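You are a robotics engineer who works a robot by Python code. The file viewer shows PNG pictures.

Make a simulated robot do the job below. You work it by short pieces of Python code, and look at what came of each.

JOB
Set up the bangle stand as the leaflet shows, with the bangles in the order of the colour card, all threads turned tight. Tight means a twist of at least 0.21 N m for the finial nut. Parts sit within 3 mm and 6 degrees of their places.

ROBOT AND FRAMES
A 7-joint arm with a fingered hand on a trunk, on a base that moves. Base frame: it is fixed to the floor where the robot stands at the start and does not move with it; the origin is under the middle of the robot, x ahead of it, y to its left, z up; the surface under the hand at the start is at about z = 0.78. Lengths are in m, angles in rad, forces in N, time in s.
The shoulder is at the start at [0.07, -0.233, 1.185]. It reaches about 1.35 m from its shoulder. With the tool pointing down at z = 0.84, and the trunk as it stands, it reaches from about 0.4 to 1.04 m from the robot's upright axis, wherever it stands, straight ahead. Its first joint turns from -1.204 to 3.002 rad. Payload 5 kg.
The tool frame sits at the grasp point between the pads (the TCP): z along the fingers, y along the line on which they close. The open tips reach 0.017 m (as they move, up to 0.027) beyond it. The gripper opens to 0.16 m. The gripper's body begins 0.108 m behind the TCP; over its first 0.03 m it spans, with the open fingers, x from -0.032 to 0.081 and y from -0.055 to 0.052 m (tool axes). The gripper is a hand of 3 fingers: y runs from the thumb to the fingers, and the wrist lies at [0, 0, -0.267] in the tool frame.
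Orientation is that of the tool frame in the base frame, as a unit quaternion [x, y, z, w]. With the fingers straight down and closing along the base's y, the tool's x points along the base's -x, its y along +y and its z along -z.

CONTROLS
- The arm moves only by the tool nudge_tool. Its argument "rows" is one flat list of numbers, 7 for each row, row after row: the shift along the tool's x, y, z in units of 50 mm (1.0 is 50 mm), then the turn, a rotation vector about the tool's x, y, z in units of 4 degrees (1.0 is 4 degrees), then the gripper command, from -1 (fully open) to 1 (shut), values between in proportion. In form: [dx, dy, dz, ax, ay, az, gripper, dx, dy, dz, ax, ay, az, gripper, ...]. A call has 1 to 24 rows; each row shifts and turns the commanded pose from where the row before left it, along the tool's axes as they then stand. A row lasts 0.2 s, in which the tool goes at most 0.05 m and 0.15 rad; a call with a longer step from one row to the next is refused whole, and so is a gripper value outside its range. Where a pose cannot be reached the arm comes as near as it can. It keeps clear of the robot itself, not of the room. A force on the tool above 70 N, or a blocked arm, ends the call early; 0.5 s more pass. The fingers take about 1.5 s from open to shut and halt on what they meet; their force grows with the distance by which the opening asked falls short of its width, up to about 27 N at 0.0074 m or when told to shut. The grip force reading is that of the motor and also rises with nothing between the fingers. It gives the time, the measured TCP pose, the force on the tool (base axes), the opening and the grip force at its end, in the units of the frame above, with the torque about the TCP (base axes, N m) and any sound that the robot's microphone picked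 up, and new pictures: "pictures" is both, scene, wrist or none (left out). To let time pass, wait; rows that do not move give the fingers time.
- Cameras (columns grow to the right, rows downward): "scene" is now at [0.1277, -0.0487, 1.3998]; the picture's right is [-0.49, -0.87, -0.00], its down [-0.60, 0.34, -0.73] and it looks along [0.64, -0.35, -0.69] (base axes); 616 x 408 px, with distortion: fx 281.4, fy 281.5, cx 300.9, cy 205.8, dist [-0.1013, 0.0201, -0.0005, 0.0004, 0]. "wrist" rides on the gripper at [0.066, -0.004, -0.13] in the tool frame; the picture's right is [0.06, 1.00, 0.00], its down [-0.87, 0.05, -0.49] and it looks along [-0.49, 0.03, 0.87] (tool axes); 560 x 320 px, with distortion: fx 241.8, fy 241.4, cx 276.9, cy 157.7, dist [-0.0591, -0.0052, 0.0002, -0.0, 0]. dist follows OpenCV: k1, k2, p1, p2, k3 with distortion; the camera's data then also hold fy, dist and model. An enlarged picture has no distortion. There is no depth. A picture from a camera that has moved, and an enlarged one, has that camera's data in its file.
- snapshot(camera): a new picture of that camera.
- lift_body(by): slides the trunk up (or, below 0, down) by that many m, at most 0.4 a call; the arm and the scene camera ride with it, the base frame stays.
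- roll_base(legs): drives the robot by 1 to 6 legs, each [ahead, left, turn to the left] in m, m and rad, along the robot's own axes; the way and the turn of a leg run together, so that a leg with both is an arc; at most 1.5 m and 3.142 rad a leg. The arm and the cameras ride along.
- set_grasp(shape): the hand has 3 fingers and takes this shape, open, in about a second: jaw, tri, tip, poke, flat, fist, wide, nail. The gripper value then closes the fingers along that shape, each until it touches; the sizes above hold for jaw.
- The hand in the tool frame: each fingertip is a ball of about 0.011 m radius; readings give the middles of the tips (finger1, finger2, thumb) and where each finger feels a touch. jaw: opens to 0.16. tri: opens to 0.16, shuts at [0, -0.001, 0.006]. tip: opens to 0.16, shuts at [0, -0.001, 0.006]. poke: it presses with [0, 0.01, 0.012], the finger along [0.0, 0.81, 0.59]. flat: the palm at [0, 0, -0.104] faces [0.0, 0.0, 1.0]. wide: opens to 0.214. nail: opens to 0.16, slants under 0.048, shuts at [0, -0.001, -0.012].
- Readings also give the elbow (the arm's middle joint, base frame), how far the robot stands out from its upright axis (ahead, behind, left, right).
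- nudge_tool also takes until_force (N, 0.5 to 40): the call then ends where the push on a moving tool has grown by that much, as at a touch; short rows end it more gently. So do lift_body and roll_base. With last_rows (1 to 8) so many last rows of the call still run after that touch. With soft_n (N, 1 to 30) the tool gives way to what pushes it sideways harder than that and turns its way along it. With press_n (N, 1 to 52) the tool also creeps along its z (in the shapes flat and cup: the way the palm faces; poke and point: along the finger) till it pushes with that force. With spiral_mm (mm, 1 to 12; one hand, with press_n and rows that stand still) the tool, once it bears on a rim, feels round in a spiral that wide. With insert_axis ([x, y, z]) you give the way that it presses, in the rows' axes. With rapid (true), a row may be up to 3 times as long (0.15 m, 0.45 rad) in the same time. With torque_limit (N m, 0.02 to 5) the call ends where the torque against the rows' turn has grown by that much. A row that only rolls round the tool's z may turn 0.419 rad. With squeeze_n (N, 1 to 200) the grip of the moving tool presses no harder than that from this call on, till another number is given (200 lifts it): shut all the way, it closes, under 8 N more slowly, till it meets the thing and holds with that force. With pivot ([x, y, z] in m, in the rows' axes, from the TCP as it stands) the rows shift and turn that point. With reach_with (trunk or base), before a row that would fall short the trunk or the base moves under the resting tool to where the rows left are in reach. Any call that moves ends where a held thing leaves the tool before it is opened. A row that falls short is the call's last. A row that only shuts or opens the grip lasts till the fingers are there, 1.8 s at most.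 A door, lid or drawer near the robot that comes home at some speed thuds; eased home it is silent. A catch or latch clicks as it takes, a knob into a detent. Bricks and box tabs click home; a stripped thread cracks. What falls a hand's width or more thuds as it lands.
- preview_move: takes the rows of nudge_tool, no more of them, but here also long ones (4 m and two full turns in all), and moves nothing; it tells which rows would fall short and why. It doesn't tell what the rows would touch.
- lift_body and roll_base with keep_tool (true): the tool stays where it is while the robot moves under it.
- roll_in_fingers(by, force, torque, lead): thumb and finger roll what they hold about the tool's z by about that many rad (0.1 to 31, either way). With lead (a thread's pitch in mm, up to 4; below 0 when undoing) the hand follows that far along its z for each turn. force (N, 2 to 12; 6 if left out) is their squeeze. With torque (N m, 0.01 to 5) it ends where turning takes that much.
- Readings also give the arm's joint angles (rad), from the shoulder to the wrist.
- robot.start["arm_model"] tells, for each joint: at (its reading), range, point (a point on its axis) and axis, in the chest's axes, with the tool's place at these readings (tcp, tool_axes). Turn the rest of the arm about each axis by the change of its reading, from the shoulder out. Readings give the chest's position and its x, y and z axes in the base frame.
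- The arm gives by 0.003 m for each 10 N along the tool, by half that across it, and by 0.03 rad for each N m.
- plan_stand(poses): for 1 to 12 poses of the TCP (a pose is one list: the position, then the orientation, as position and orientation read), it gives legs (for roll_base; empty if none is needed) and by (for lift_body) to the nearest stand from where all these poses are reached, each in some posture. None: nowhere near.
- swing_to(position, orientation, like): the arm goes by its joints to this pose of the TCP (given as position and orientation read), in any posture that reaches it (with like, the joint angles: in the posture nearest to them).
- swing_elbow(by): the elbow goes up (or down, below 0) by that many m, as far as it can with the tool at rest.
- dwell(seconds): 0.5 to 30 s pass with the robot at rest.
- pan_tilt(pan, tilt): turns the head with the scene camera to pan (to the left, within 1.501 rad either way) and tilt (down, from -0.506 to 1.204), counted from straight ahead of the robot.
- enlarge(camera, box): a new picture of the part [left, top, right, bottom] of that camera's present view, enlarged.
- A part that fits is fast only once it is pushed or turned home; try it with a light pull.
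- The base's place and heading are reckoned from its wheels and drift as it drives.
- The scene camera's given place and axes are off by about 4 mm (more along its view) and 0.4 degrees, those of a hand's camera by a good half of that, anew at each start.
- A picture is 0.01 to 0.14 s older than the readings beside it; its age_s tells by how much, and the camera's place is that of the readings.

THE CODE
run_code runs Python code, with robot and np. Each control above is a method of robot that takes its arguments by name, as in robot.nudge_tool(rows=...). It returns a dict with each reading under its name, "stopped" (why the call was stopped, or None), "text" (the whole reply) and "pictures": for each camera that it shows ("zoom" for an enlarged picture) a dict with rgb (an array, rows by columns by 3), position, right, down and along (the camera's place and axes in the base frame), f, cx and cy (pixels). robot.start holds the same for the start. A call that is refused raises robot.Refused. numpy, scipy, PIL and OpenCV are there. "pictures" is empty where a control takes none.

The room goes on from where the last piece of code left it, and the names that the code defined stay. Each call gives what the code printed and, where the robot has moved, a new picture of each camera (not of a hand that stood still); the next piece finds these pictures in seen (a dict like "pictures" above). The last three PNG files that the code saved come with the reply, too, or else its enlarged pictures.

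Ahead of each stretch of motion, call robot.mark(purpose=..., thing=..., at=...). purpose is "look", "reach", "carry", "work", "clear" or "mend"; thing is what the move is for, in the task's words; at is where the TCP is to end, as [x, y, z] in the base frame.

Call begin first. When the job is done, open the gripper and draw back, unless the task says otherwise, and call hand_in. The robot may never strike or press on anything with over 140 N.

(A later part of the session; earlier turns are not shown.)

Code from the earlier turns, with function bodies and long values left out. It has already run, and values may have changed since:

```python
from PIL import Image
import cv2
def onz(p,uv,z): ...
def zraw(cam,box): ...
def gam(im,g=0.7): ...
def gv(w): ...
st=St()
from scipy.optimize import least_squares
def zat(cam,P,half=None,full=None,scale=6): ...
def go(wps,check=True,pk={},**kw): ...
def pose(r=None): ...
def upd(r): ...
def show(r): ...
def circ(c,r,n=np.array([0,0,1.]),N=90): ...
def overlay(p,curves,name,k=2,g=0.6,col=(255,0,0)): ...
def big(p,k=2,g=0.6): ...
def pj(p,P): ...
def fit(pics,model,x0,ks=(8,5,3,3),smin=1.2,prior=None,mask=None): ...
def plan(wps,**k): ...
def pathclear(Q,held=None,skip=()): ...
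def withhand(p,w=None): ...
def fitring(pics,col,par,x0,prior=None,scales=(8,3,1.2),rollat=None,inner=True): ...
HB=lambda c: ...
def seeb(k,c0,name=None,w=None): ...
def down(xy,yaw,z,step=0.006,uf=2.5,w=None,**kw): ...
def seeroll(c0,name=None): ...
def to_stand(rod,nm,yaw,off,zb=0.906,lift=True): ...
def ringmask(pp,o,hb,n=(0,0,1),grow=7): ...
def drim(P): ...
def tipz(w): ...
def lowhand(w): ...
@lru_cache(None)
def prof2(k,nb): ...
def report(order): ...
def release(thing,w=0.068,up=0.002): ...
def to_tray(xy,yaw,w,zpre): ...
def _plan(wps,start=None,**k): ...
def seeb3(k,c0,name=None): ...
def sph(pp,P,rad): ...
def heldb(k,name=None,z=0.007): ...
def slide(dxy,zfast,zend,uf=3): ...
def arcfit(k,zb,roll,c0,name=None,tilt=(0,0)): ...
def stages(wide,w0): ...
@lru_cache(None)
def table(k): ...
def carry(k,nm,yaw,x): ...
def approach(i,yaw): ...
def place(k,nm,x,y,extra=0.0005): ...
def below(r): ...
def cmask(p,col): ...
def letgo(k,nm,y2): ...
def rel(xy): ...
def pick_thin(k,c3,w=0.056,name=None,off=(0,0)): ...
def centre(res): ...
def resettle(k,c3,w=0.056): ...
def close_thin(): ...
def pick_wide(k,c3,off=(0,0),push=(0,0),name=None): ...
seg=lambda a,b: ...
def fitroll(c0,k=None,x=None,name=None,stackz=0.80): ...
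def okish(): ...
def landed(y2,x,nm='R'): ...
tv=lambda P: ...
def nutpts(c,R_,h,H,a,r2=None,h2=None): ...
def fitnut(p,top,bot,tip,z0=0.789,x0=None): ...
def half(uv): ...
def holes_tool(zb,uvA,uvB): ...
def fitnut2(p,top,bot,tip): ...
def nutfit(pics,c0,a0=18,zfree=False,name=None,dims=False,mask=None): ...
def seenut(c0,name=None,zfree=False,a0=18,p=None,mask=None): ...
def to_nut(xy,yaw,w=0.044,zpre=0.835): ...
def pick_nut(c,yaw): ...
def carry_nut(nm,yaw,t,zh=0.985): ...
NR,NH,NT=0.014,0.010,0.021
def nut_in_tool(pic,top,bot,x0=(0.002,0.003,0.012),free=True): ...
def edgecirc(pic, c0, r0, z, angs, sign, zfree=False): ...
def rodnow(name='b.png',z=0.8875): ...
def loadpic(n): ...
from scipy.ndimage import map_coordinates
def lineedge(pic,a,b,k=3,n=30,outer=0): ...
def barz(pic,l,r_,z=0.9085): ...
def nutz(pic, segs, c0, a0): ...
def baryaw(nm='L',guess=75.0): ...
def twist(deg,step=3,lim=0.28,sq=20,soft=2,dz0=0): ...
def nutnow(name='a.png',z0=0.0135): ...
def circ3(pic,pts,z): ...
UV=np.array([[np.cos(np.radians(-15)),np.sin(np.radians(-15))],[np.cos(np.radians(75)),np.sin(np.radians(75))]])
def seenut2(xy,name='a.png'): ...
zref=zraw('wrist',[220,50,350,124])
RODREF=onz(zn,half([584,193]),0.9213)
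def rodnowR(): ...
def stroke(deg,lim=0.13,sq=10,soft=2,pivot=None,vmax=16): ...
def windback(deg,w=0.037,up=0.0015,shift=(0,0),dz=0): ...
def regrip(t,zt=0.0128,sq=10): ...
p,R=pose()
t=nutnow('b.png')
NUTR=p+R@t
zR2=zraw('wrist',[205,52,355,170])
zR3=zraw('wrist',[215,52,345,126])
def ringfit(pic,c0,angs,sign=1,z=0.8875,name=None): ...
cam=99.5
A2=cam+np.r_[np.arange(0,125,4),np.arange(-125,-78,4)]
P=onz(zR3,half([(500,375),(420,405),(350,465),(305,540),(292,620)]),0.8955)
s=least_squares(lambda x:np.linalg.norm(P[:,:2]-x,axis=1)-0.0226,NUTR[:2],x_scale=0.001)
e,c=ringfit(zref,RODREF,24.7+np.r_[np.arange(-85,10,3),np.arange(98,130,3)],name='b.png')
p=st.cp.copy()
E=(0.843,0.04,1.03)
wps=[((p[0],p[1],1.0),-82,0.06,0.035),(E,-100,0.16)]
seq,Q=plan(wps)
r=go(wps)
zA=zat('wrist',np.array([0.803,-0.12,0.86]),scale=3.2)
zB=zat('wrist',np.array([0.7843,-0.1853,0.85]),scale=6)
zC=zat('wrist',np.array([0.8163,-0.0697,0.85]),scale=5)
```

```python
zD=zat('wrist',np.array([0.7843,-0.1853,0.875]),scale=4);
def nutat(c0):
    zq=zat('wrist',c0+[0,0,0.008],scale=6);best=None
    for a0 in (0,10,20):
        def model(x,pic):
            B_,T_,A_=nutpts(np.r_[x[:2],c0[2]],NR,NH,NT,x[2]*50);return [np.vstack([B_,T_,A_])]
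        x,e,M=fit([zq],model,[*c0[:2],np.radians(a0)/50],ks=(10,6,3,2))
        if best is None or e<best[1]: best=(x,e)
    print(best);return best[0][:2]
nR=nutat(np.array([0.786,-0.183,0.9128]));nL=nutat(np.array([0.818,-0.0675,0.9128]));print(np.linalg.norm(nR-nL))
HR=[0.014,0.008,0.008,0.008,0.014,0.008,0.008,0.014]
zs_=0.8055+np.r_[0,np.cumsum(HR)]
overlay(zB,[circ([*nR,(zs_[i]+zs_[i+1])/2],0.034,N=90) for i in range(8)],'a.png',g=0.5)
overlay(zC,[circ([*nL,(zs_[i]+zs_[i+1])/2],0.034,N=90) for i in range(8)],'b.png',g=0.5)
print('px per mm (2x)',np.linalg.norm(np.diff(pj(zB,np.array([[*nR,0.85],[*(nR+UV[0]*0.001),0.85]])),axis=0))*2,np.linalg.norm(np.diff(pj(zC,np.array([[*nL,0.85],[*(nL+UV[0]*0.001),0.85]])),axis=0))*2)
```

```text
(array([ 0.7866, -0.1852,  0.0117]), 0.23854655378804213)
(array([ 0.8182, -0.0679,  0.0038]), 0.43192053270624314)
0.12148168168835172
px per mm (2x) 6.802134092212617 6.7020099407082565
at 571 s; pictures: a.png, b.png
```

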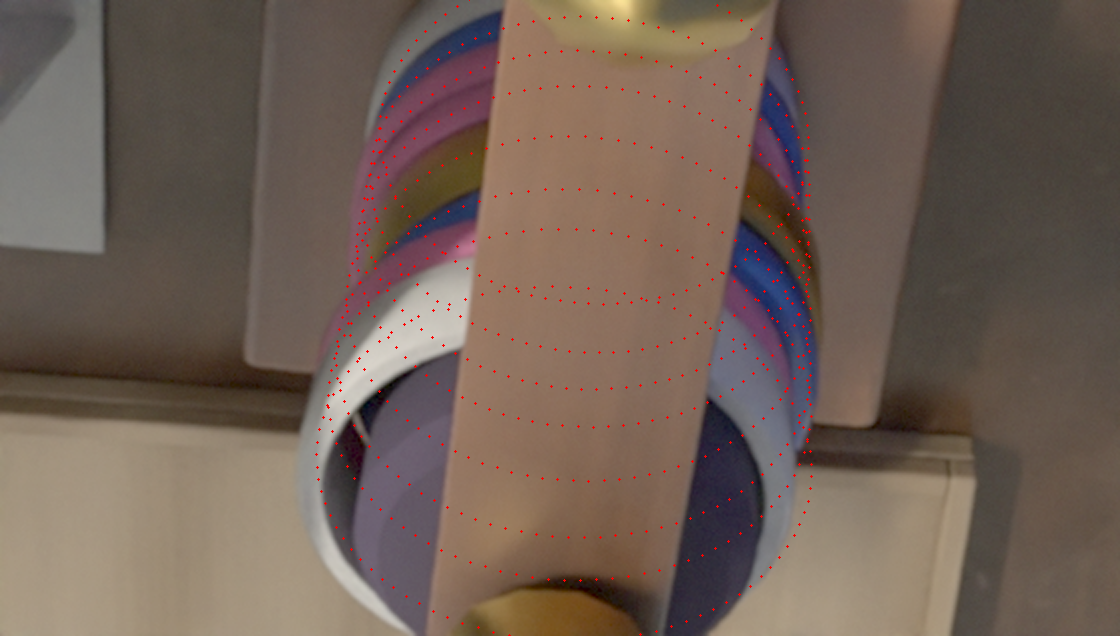

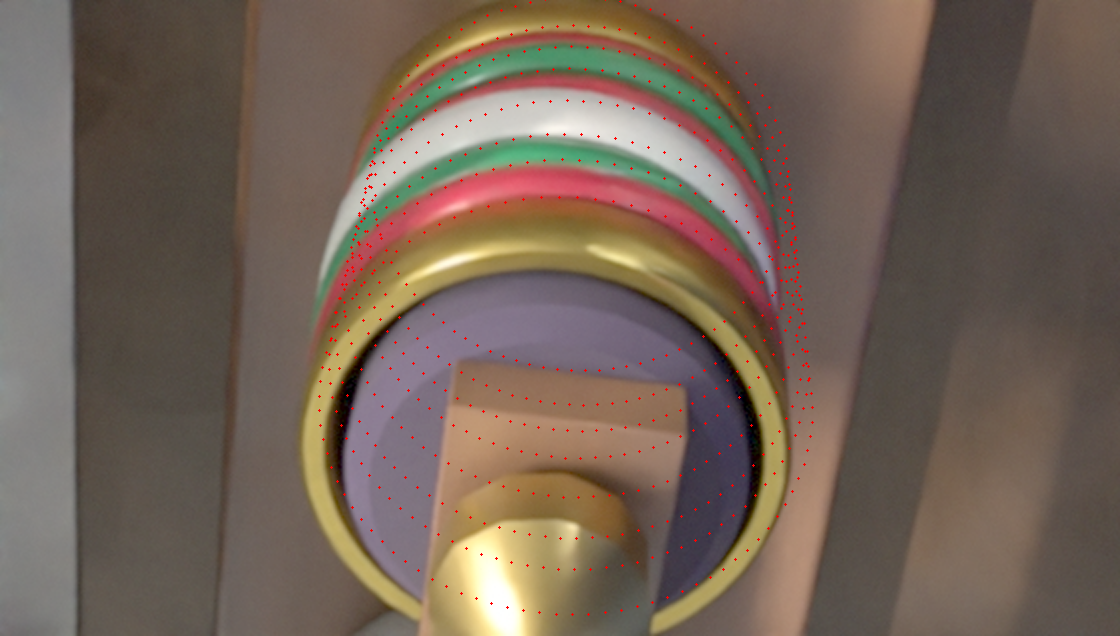

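```python
zq=zat('wrist',np.array([0.817,-0.068,0.92]),scale=6);zr=zat('wrist',np.array([0.786,-0.185,0.92]),scale=6)
overlay(zq,[np.vstack(nutpts(np.r_[nL,0.9128],NR,NH,NT,0.0038*50))],'a.png',g=0.5)
overlay(zr,[np.vstack(nutpts(np.r_[nR,0.9128],NR,NH,NT,0.0117*50))],'b.png',g=0.5)
for nm,pic,l,r_,n_ in (('L',zC,[(257,20),(222,600)],[(933,20),(806,620)],nL),('R',zB,[(268,20),(246,350)],[(955,20),(880,410)],nR)):
    A=(onz(pic,half(l),0.8055)[:,:2]-n_)@UV.T;B=(onz(pic,half(r_),0.8055)[:,:2]-n_)@UV.T;print(nm,A,B)
```

```text
L [[-0.0549  0.0192]
 [-0.0535 -0.0967]] [[ 0.0519  0.0353]
 [ 0.0532 -0.0852]]
R [[-0.0534  0.0113]
 [-0.053  -0.0599]] [[ 0.0536  0.0274]
 [ 0.0558 -0.0577]]
at 571 s; pictures: a.png, b.png
```

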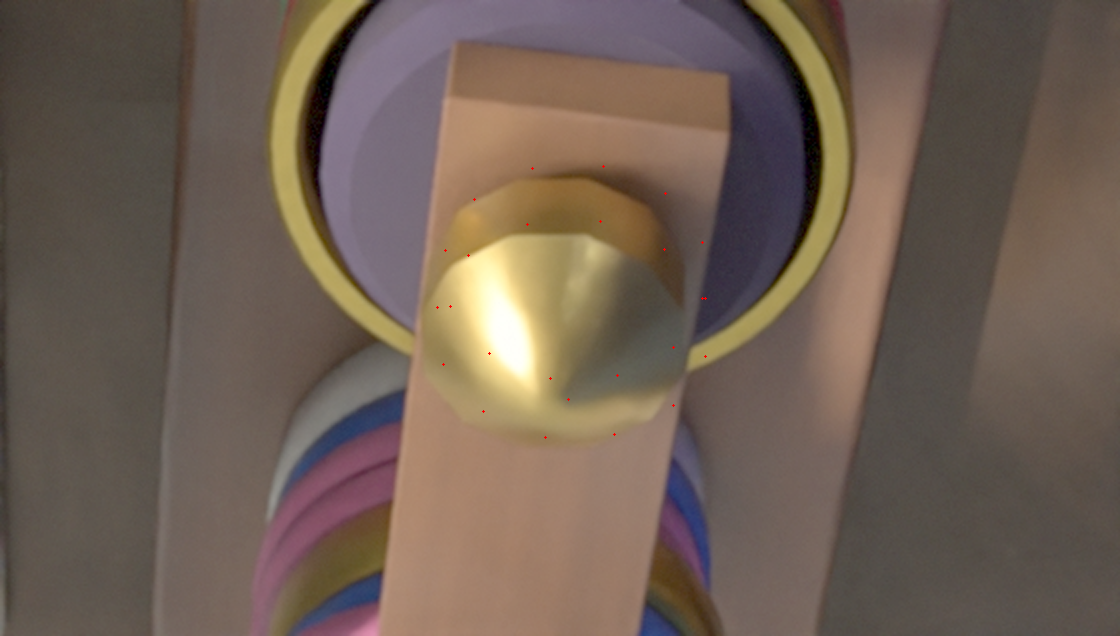

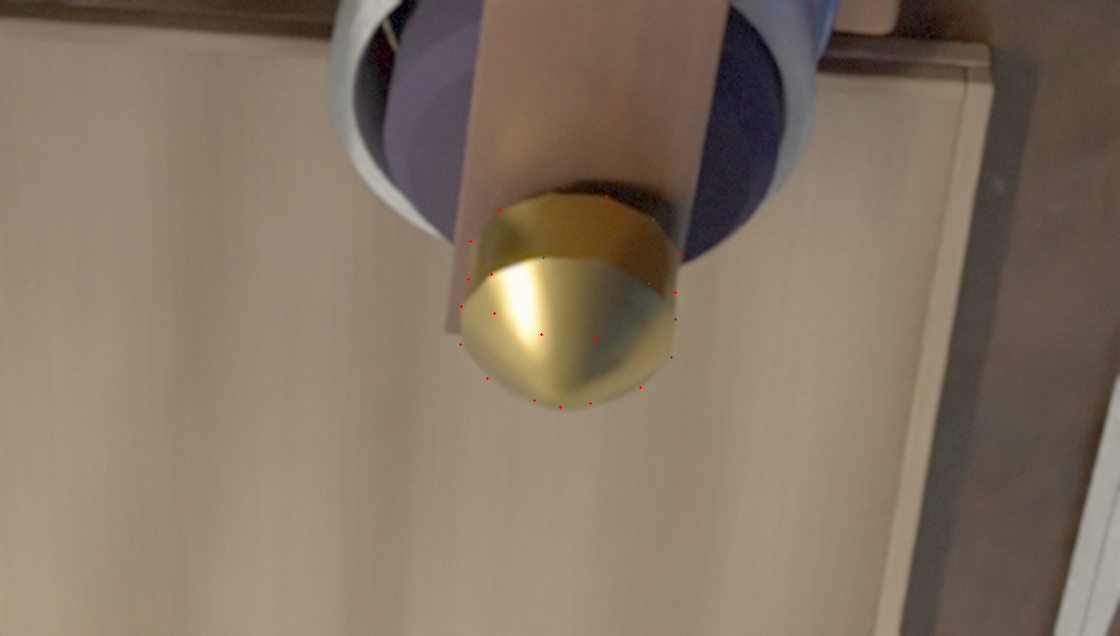

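```python
zs=zraw('scene',[160,85,370,305]);Image.fromarray(big(zs,2,0.7)).save('a.png')
print(st.r['opening'],pose()[0])
```

```text
0.1595 [0.8435 0.0409 1.0285]
at 571 s; pictures: a.png
```

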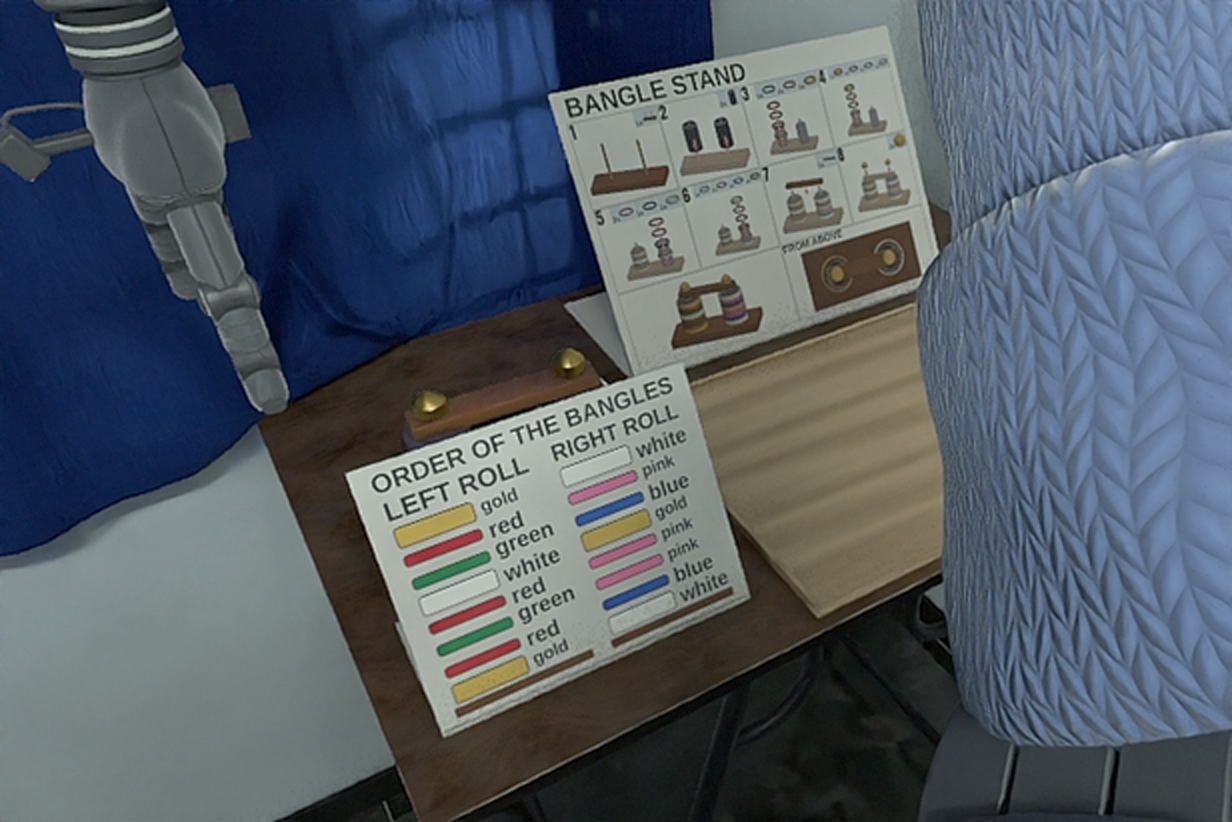

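Request:
hand_in()

```text
Handed in.
```

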